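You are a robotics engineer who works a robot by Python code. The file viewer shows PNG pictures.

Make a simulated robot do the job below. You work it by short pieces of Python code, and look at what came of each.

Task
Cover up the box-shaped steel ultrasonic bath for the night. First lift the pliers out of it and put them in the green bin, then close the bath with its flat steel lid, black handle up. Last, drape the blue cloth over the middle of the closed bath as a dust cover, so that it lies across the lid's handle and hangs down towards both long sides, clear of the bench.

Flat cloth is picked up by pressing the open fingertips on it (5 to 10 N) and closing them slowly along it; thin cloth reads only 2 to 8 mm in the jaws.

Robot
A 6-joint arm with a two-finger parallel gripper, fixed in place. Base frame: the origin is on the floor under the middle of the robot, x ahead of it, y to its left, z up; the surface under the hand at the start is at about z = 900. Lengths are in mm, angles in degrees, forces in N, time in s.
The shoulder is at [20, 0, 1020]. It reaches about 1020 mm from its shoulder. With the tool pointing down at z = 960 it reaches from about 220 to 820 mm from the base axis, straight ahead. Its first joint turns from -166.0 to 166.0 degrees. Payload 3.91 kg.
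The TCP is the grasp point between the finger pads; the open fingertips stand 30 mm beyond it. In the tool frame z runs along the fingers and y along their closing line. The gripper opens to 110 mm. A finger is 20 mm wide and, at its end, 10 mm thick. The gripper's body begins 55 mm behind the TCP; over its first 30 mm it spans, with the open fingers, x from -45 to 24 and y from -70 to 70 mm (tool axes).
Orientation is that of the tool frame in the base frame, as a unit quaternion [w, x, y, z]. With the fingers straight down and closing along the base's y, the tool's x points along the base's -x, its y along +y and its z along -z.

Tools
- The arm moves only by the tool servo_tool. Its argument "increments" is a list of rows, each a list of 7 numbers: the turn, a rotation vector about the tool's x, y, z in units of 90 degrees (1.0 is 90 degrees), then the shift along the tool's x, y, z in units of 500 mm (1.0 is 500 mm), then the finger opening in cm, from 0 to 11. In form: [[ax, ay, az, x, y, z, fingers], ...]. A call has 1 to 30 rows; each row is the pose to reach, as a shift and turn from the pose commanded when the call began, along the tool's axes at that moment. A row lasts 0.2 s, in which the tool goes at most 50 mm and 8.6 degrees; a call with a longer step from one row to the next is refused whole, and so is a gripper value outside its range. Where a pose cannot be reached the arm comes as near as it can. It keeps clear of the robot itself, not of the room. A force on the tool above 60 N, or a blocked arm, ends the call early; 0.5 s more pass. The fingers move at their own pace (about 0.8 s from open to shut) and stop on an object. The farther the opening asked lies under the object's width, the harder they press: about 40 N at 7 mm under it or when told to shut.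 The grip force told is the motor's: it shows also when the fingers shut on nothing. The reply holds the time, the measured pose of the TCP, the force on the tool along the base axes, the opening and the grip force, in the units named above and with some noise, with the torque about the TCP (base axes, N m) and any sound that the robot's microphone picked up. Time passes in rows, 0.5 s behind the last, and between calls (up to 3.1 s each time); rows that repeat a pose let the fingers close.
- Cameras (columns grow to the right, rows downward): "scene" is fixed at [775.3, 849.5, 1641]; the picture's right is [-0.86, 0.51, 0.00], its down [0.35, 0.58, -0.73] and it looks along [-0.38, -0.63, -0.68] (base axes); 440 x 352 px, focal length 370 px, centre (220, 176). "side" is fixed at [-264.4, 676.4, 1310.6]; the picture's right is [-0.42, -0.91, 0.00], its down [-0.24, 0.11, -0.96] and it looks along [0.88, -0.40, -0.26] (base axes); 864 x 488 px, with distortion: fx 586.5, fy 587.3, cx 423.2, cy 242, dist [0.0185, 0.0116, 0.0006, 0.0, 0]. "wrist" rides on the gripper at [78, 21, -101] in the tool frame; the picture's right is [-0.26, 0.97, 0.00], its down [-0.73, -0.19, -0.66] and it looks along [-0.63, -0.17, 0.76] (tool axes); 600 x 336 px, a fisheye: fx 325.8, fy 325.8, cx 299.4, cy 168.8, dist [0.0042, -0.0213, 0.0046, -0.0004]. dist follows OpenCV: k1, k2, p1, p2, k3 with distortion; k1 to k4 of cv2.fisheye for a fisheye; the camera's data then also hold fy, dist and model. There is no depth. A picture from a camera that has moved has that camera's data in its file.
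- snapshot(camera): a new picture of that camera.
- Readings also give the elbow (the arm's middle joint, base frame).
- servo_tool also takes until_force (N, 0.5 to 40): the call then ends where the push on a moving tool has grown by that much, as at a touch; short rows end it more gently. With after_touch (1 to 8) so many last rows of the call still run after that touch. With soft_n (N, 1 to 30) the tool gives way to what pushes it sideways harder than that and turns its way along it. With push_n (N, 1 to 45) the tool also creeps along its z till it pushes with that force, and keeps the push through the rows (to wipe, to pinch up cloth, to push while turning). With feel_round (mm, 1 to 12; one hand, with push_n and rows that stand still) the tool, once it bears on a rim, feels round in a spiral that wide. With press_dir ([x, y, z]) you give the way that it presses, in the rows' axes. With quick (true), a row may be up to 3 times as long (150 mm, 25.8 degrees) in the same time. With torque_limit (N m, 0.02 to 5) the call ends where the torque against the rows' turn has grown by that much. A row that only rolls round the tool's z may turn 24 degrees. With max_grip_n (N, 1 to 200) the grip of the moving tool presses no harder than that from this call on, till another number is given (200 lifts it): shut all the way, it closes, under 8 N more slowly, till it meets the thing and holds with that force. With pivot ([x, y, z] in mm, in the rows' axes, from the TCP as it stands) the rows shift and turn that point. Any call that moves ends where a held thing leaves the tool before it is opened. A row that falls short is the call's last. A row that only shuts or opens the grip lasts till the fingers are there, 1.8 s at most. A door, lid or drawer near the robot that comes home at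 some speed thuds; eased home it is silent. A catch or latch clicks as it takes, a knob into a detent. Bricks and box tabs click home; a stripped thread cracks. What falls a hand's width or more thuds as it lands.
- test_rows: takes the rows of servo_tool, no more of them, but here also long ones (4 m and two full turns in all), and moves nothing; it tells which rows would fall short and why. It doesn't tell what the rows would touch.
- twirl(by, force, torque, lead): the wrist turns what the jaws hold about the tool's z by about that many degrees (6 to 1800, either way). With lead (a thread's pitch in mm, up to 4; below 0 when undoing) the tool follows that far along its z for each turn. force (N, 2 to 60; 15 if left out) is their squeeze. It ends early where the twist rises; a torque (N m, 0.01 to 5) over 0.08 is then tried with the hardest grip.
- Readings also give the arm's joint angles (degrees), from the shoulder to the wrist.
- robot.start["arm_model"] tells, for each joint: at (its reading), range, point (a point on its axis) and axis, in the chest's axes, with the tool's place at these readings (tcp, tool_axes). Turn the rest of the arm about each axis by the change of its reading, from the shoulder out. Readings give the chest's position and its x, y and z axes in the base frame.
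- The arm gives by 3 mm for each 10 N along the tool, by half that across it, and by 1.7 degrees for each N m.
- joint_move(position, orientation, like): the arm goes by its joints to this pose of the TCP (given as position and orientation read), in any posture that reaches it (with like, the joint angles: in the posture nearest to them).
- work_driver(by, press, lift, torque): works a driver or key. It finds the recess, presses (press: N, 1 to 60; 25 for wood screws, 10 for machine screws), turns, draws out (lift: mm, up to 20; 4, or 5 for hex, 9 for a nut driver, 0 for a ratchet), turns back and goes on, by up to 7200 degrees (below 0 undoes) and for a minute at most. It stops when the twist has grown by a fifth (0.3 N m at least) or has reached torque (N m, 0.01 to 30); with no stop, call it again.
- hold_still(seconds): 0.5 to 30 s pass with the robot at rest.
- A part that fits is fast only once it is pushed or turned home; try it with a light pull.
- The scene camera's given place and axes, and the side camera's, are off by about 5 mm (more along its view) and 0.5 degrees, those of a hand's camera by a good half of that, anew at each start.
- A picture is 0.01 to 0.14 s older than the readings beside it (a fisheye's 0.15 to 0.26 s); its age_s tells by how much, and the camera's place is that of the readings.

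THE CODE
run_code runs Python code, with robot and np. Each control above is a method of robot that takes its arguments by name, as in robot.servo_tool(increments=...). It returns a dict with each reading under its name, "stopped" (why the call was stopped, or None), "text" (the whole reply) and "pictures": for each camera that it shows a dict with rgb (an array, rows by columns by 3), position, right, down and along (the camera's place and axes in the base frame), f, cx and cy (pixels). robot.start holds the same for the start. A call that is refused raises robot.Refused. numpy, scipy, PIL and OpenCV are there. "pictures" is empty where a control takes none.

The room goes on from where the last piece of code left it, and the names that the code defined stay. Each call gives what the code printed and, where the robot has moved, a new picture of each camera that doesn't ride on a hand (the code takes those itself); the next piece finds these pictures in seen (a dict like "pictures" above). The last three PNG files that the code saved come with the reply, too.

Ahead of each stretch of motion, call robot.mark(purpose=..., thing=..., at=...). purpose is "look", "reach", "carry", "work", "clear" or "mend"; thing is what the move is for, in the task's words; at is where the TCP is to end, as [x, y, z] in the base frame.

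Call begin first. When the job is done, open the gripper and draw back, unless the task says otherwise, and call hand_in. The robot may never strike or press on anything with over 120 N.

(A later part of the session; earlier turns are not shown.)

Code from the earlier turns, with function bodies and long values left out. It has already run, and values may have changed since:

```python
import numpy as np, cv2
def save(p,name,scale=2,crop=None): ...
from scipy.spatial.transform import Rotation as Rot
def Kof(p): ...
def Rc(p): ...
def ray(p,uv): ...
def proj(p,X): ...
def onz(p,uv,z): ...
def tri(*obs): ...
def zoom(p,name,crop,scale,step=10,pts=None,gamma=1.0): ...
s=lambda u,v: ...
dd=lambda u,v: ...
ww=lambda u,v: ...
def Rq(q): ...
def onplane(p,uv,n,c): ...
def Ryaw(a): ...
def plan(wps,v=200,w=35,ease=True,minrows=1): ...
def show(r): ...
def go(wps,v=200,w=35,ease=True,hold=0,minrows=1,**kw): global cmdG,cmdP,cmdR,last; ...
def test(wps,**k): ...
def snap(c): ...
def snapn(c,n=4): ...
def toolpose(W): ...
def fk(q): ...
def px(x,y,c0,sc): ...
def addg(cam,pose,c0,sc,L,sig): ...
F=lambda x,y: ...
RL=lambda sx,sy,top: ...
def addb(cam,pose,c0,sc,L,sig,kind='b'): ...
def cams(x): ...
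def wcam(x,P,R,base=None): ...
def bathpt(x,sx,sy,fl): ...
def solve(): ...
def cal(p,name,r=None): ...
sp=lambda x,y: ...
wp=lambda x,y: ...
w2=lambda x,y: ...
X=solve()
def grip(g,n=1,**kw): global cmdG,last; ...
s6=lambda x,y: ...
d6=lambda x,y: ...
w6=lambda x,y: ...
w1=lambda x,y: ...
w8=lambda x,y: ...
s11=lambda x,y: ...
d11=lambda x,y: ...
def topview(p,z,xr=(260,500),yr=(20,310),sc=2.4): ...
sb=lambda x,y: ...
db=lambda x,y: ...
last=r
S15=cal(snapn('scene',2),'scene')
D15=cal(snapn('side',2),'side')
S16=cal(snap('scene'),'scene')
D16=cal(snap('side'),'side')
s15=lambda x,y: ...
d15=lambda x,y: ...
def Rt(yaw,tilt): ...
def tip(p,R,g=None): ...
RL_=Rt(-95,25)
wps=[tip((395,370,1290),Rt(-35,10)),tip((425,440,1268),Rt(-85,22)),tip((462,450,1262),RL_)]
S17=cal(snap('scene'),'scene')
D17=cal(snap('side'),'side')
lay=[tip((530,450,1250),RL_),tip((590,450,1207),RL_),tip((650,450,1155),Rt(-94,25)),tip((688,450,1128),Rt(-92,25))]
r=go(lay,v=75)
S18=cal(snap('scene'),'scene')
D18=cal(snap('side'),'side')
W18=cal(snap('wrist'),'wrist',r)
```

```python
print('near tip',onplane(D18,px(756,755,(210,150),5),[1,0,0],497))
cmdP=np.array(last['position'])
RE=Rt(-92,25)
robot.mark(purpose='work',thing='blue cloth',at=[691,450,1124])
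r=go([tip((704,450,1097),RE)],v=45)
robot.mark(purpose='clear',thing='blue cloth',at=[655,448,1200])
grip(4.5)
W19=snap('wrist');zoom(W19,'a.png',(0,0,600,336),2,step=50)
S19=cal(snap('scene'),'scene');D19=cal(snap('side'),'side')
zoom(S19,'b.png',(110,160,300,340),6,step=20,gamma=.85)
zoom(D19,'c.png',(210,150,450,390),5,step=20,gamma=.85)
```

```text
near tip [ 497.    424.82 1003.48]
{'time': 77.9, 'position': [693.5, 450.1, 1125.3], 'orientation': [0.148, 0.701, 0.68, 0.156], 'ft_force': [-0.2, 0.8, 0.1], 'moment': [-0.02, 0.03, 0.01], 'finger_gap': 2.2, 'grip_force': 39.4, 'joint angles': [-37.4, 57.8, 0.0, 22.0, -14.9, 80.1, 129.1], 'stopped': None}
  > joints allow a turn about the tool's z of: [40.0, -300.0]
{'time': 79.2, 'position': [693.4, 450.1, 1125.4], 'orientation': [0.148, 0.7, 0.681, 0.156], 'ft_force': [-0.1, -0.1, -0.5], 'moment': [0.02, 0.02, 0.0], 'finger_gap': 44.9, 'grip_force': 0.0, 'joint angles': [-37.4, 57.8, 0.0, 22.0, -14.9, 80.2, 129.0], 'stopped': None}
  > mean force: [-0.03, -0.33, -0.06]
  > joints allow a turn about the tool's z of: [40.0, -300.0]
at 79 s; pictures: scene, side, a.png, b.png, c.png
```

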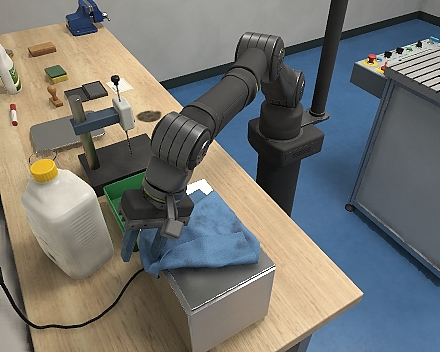

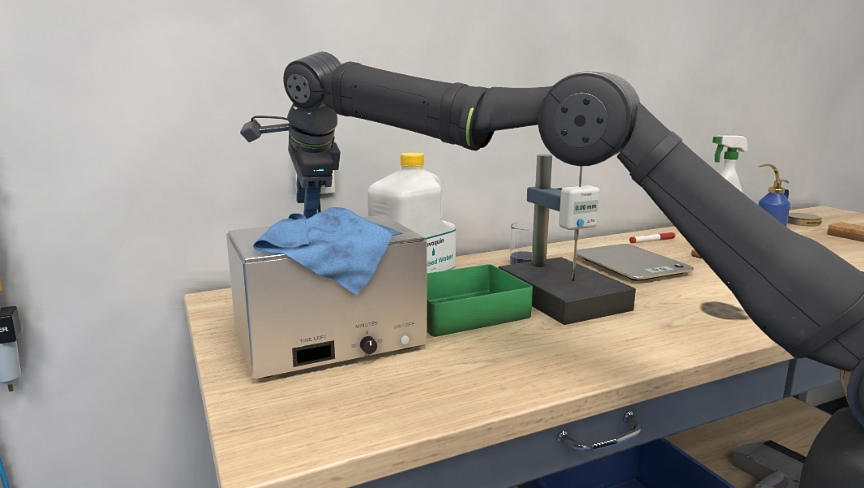

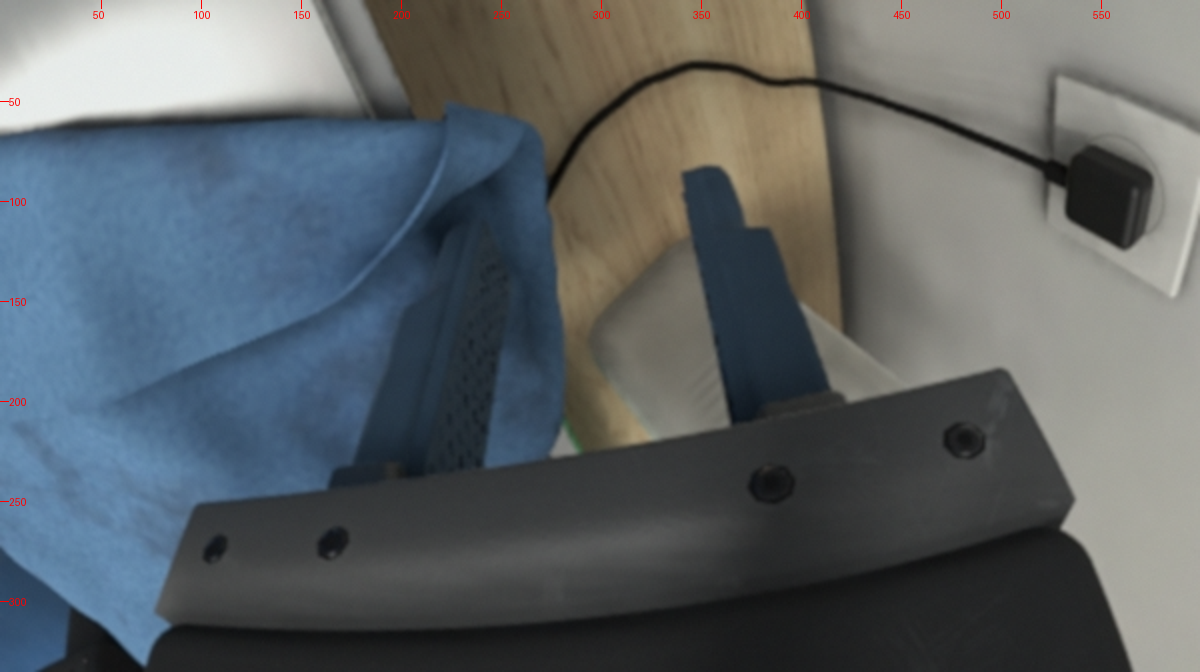

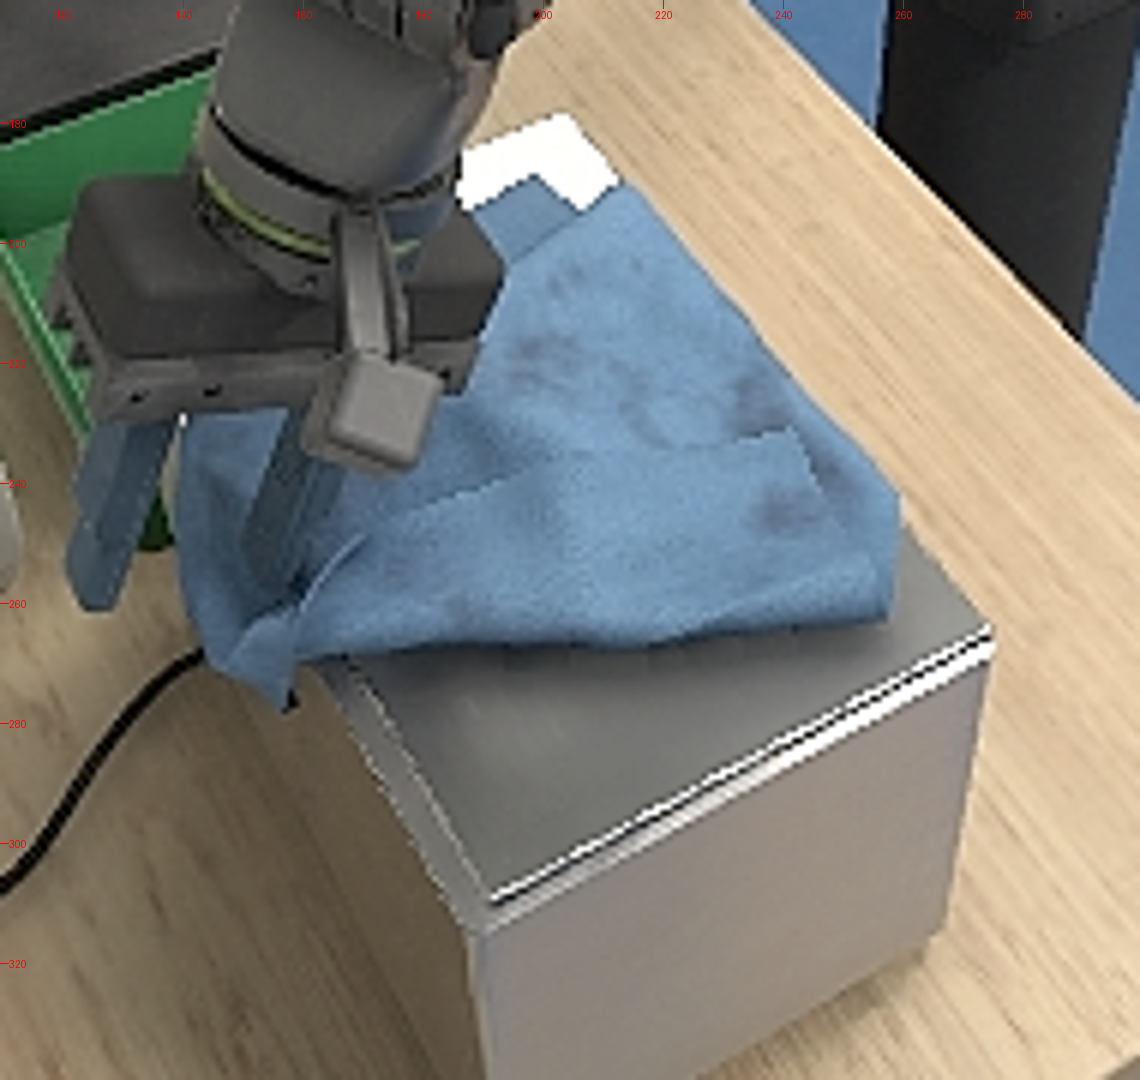

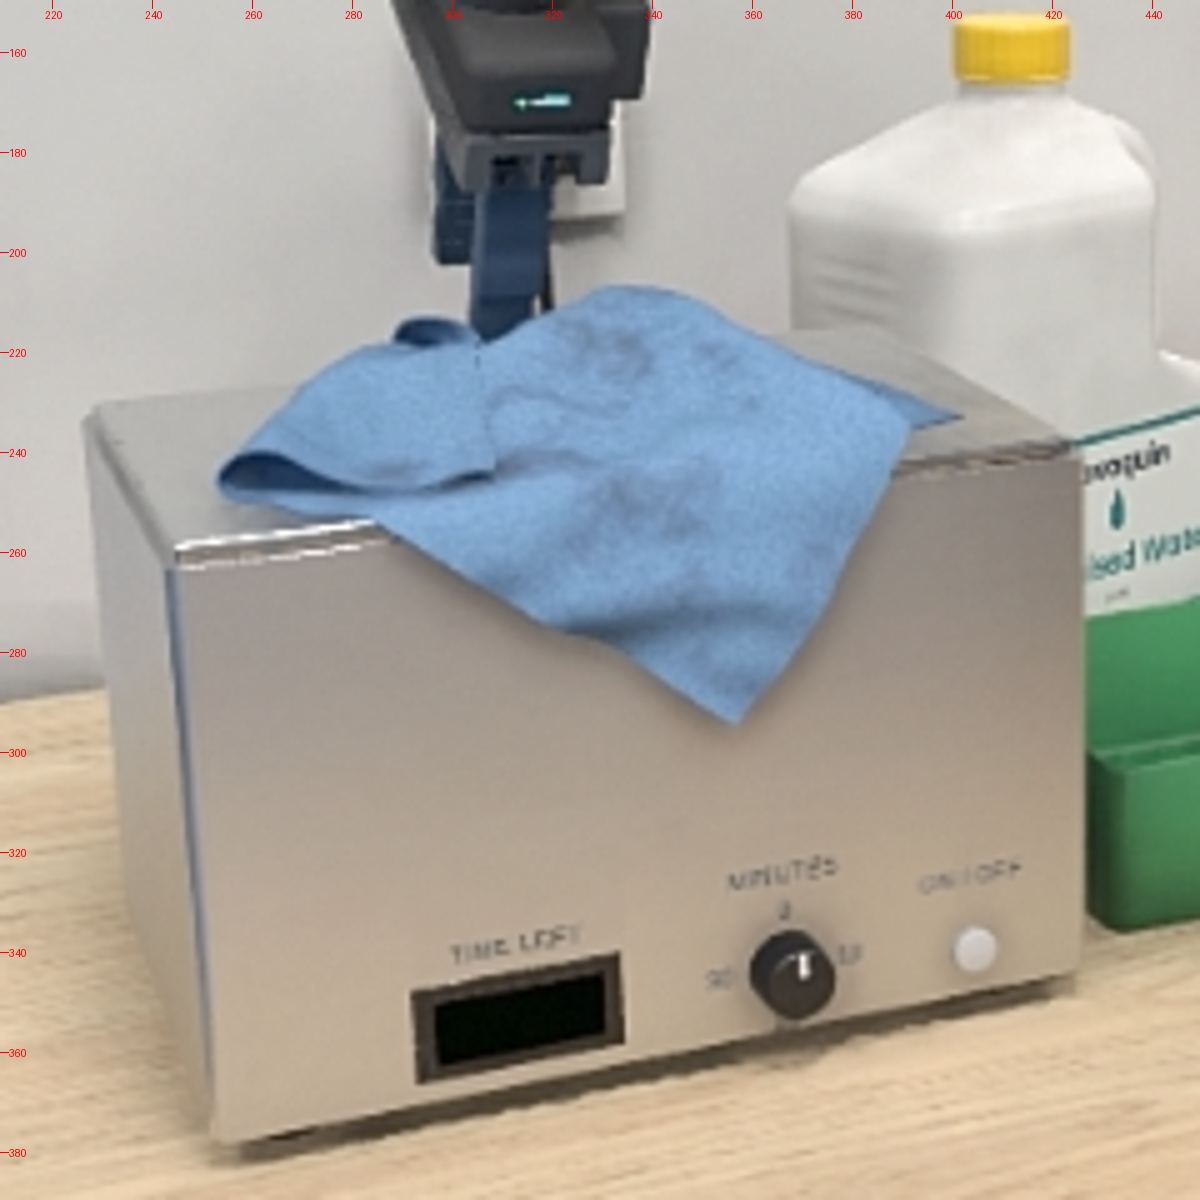

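```python
cmdP=np.array(last['position'])
robot.mark(purpose='clear',thing='blue cloth',at=[560,330,1290])
wps=[((686,450,1160),None,None),((660,430,1215),None,None),((560,330,1290),None,None)]
test(wps,v=150)
r=go(wps,v=150)
S20=cal(snapn('scene',3),'scene');D20=cal(snapn('side',2),'side');W20=cal(snap('wrist'),'wrist',r)
zoom(W20,'a.png',(0,0,600,336),2,step=50)
zoom(S20,'b.png',(120,165,290,330),7,gamma=.85)
zoom(D20,'c.png',(220,170,440,320),6,gamma=.85)
```

```text
10 every row is in reach
{'time': 81.9, 'position': [561.2, 328.7, 1288.9], 'orientation': [0.148, 0.7, 0.681, 0.156], 'ft_force': [-0.2, 0.4, 0.2], 'moment': [0.06, -0.01, -0.02], 'finger_gap': 44.9, 'grip_force': 0.0, 'joint angles': [-35.7, 27.1, 0.0, 49.0, -14.1, 83.3, 126.5], 'stopped': None}
  > joints allow a turn about the tool's z of: [40.0, -290.0]
at 82 s; pictures: scene, side, a.png, b.png, c.png
```

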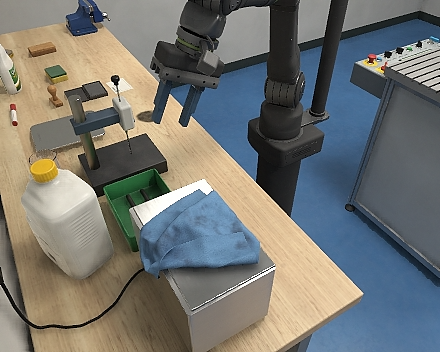

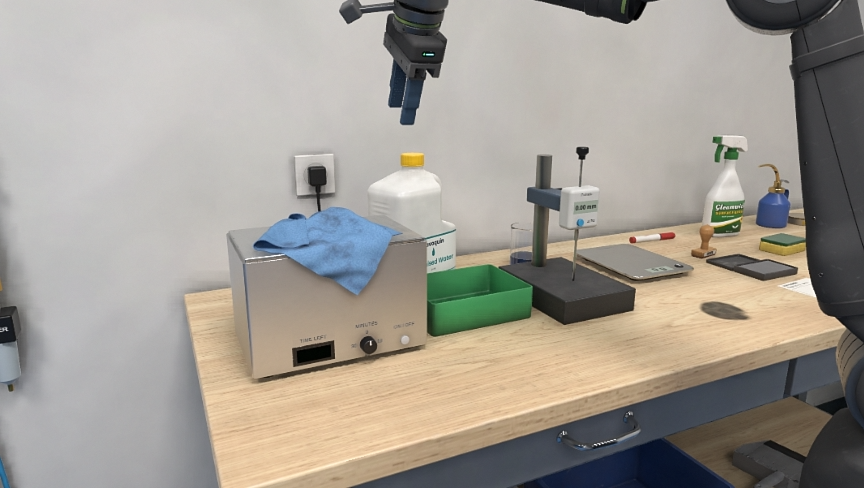

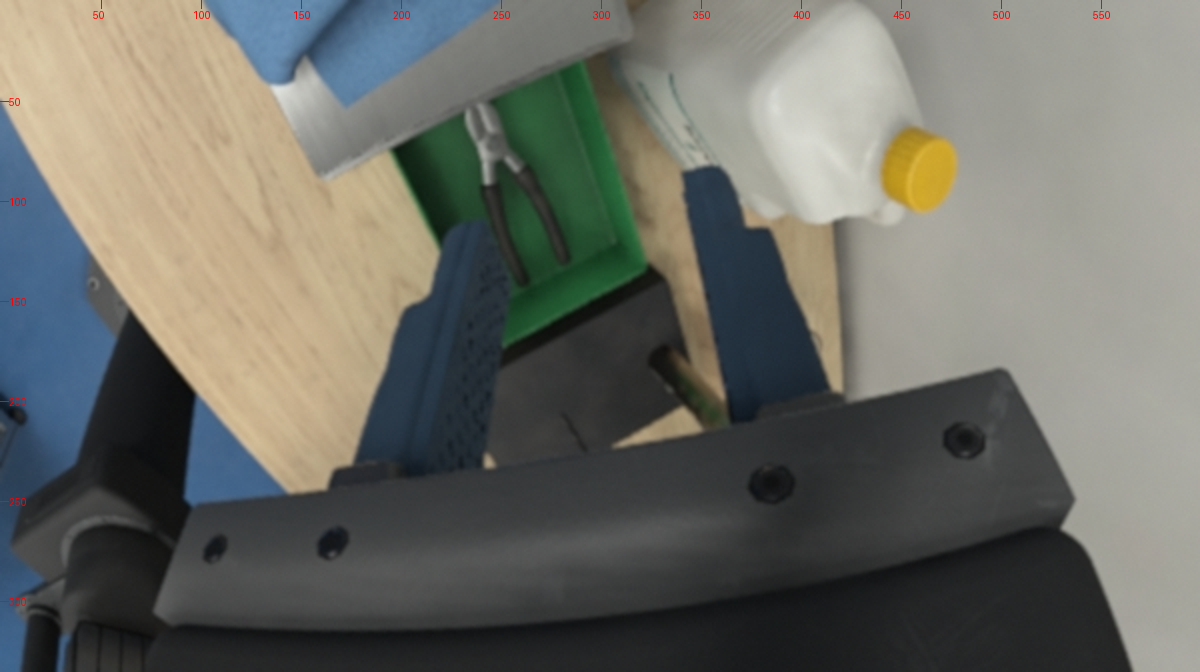

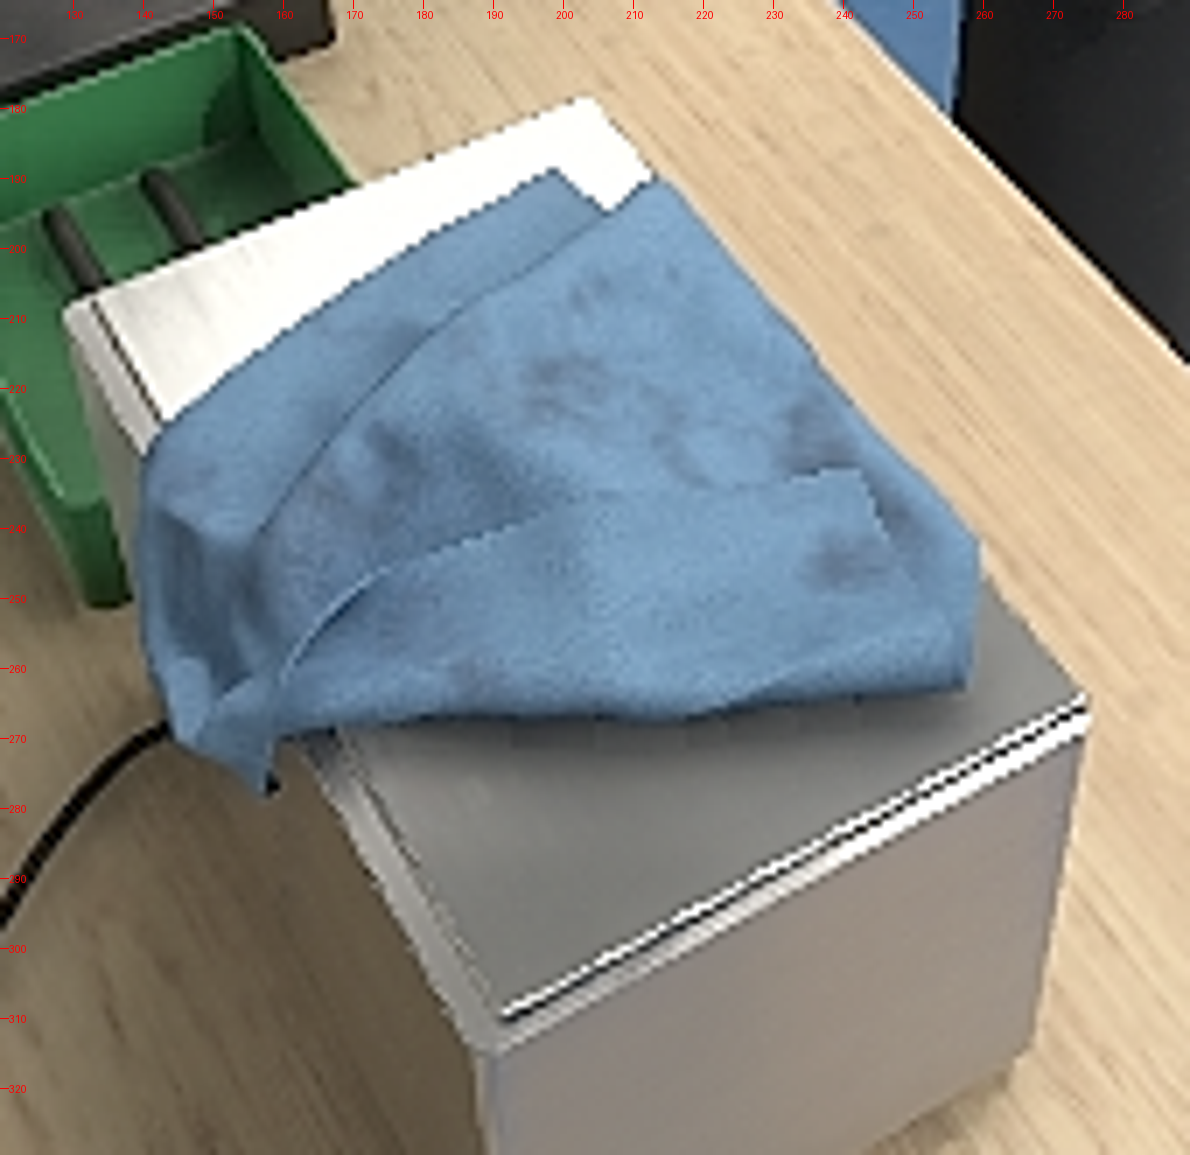

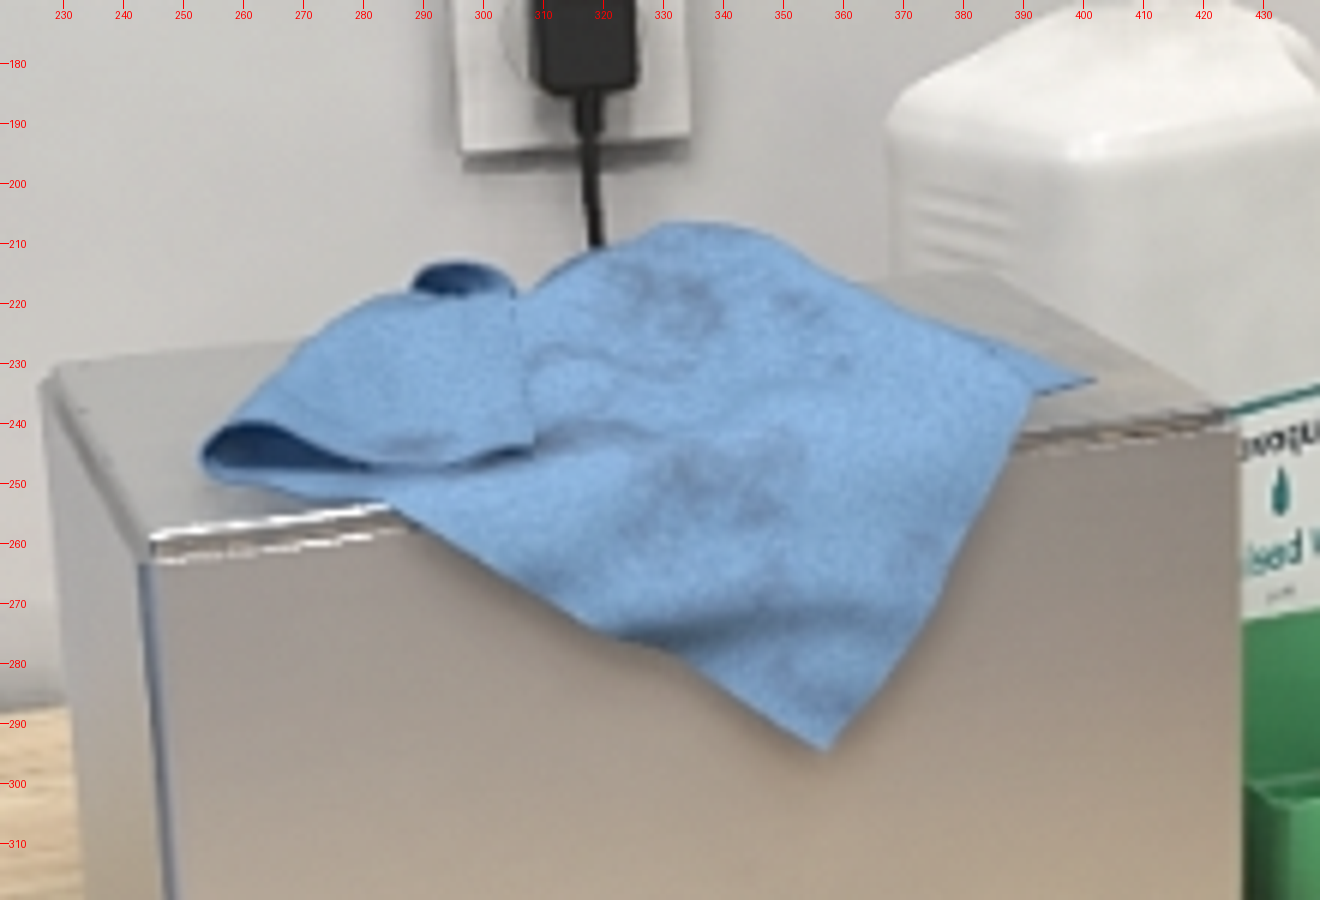

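```python
s20=lambda x,y:(S20,px(x,y,(120,165),7));d20=lambda x,y:(D20,px(x,y,(220,170),6))
cs=np.array([onz(*s20(*xy),1085) for xy in [(502,1015),(1086,697),(94,297),(588,93)]]);print(cs,cs.mean(0))
W19c=wcam(X,np.array([693.4,450.1,1125.4]),Rq([0.148,0.7,0.681,0.156]),W19);w19=lambda x,y:(W19c,px(x,y,(0,0),2))
print('far pt',tri(s20(265,795),w19(447,102)),tri(s20(182,745),w19(535,125)))
for x in (680,690,700): print(x,onplane(*s20(265,795),[1,0,0],x),onplane(*s20(275,785),[1,0,0],x),onplane(*s20(140,620),[1,0,0],x))
print('near tip',onplane(*d20(826,752),[1,0,0],497))
print('corners',tri(s20(553,168),d20(1095,379)),tri(s20(860,468),d20(533,443)),tri(s20(968,688),d20(200,458)))
zoom(S20,'b.png',(125,210,195,300),13,gamma=.7,pts=[[680,450,z] for z in (1080,1060,1040,1020,1000)])
zoom(W19c,'a.png',(150,0,360,240),4.5,step=20,gamma=.7,pts=[[680,450,z] for z in (1080,1060,1040,1020,1000)])
```

```text
[[ 668.97  579.23 1085.  ]
 [ 504.12  578.91 1085.  ]
 [ 668.86  321.75 1085.  ]
 [ 503.93  319.1  1085.  ]] [ 586.47  449.75 1085.  ]
far pt (array([ 689.9,  483.9, 1062.4]), [1.1, 1.1]) (array([ 704.7,  475.5, 1085.5]), [0.4, 0.4])
680 [ 680.    446.11 1002.12] [ 680.    459.93 1025.99] [680.   327.57 942.61]
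690 [ 690.    489.03 1069.2 ] [ 690.    501.39 1090.56] [ 690.    382.98 1015.96]
700 [ 700.    531.95 1136.29] [ 700.    542.86 1155.12] [ 700.    438.4  1089.32]
near tip [ 497.    429.87 1013.01]
corners (array([ 530.4,  345.2, 1087.9]), [0.5, 0.5]) (array([ 515.9,  492.6, 1092.2]), [0.7, 0.7]) (array([ 531.6,  565.2, 1093.4]), [0.7, 0.7])
at 82 s; pictures: b.png, a.png
```

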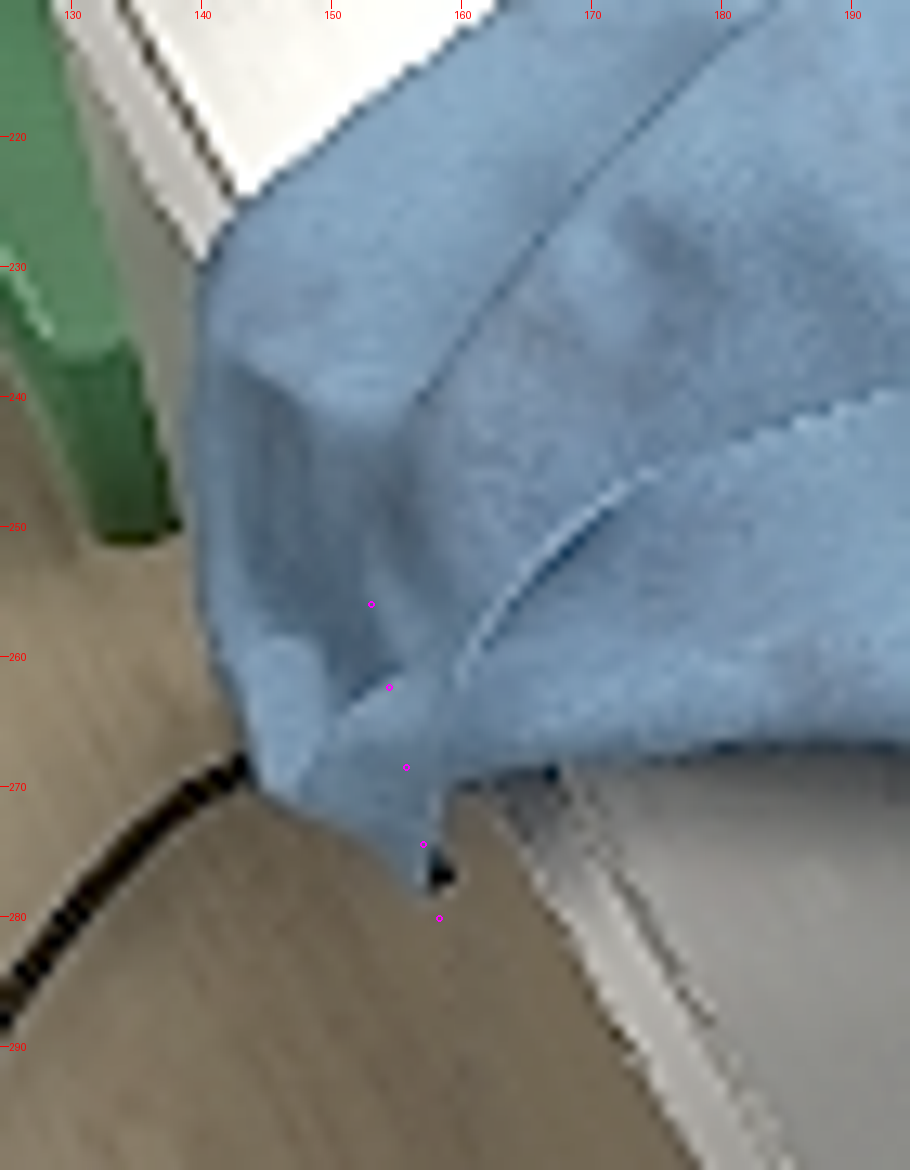

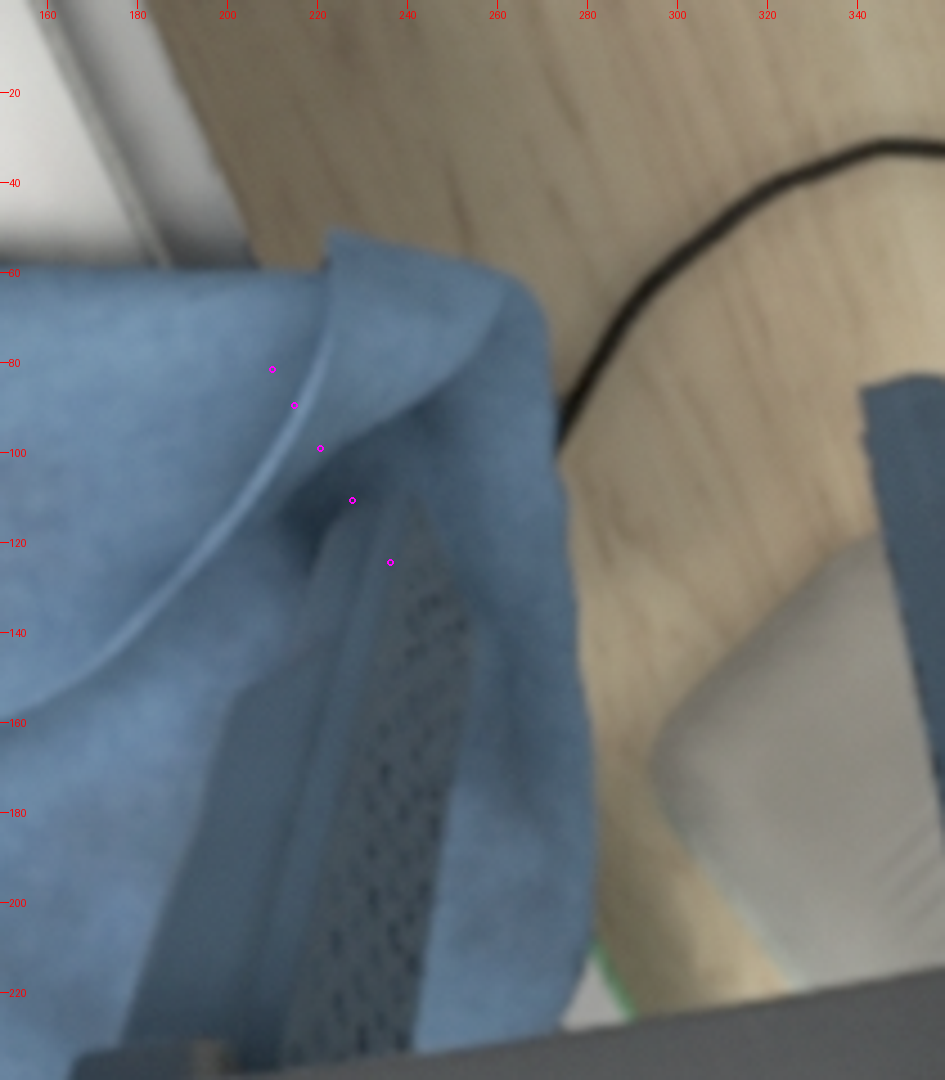

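Request:
hand_in()

```text
Handed in.
```

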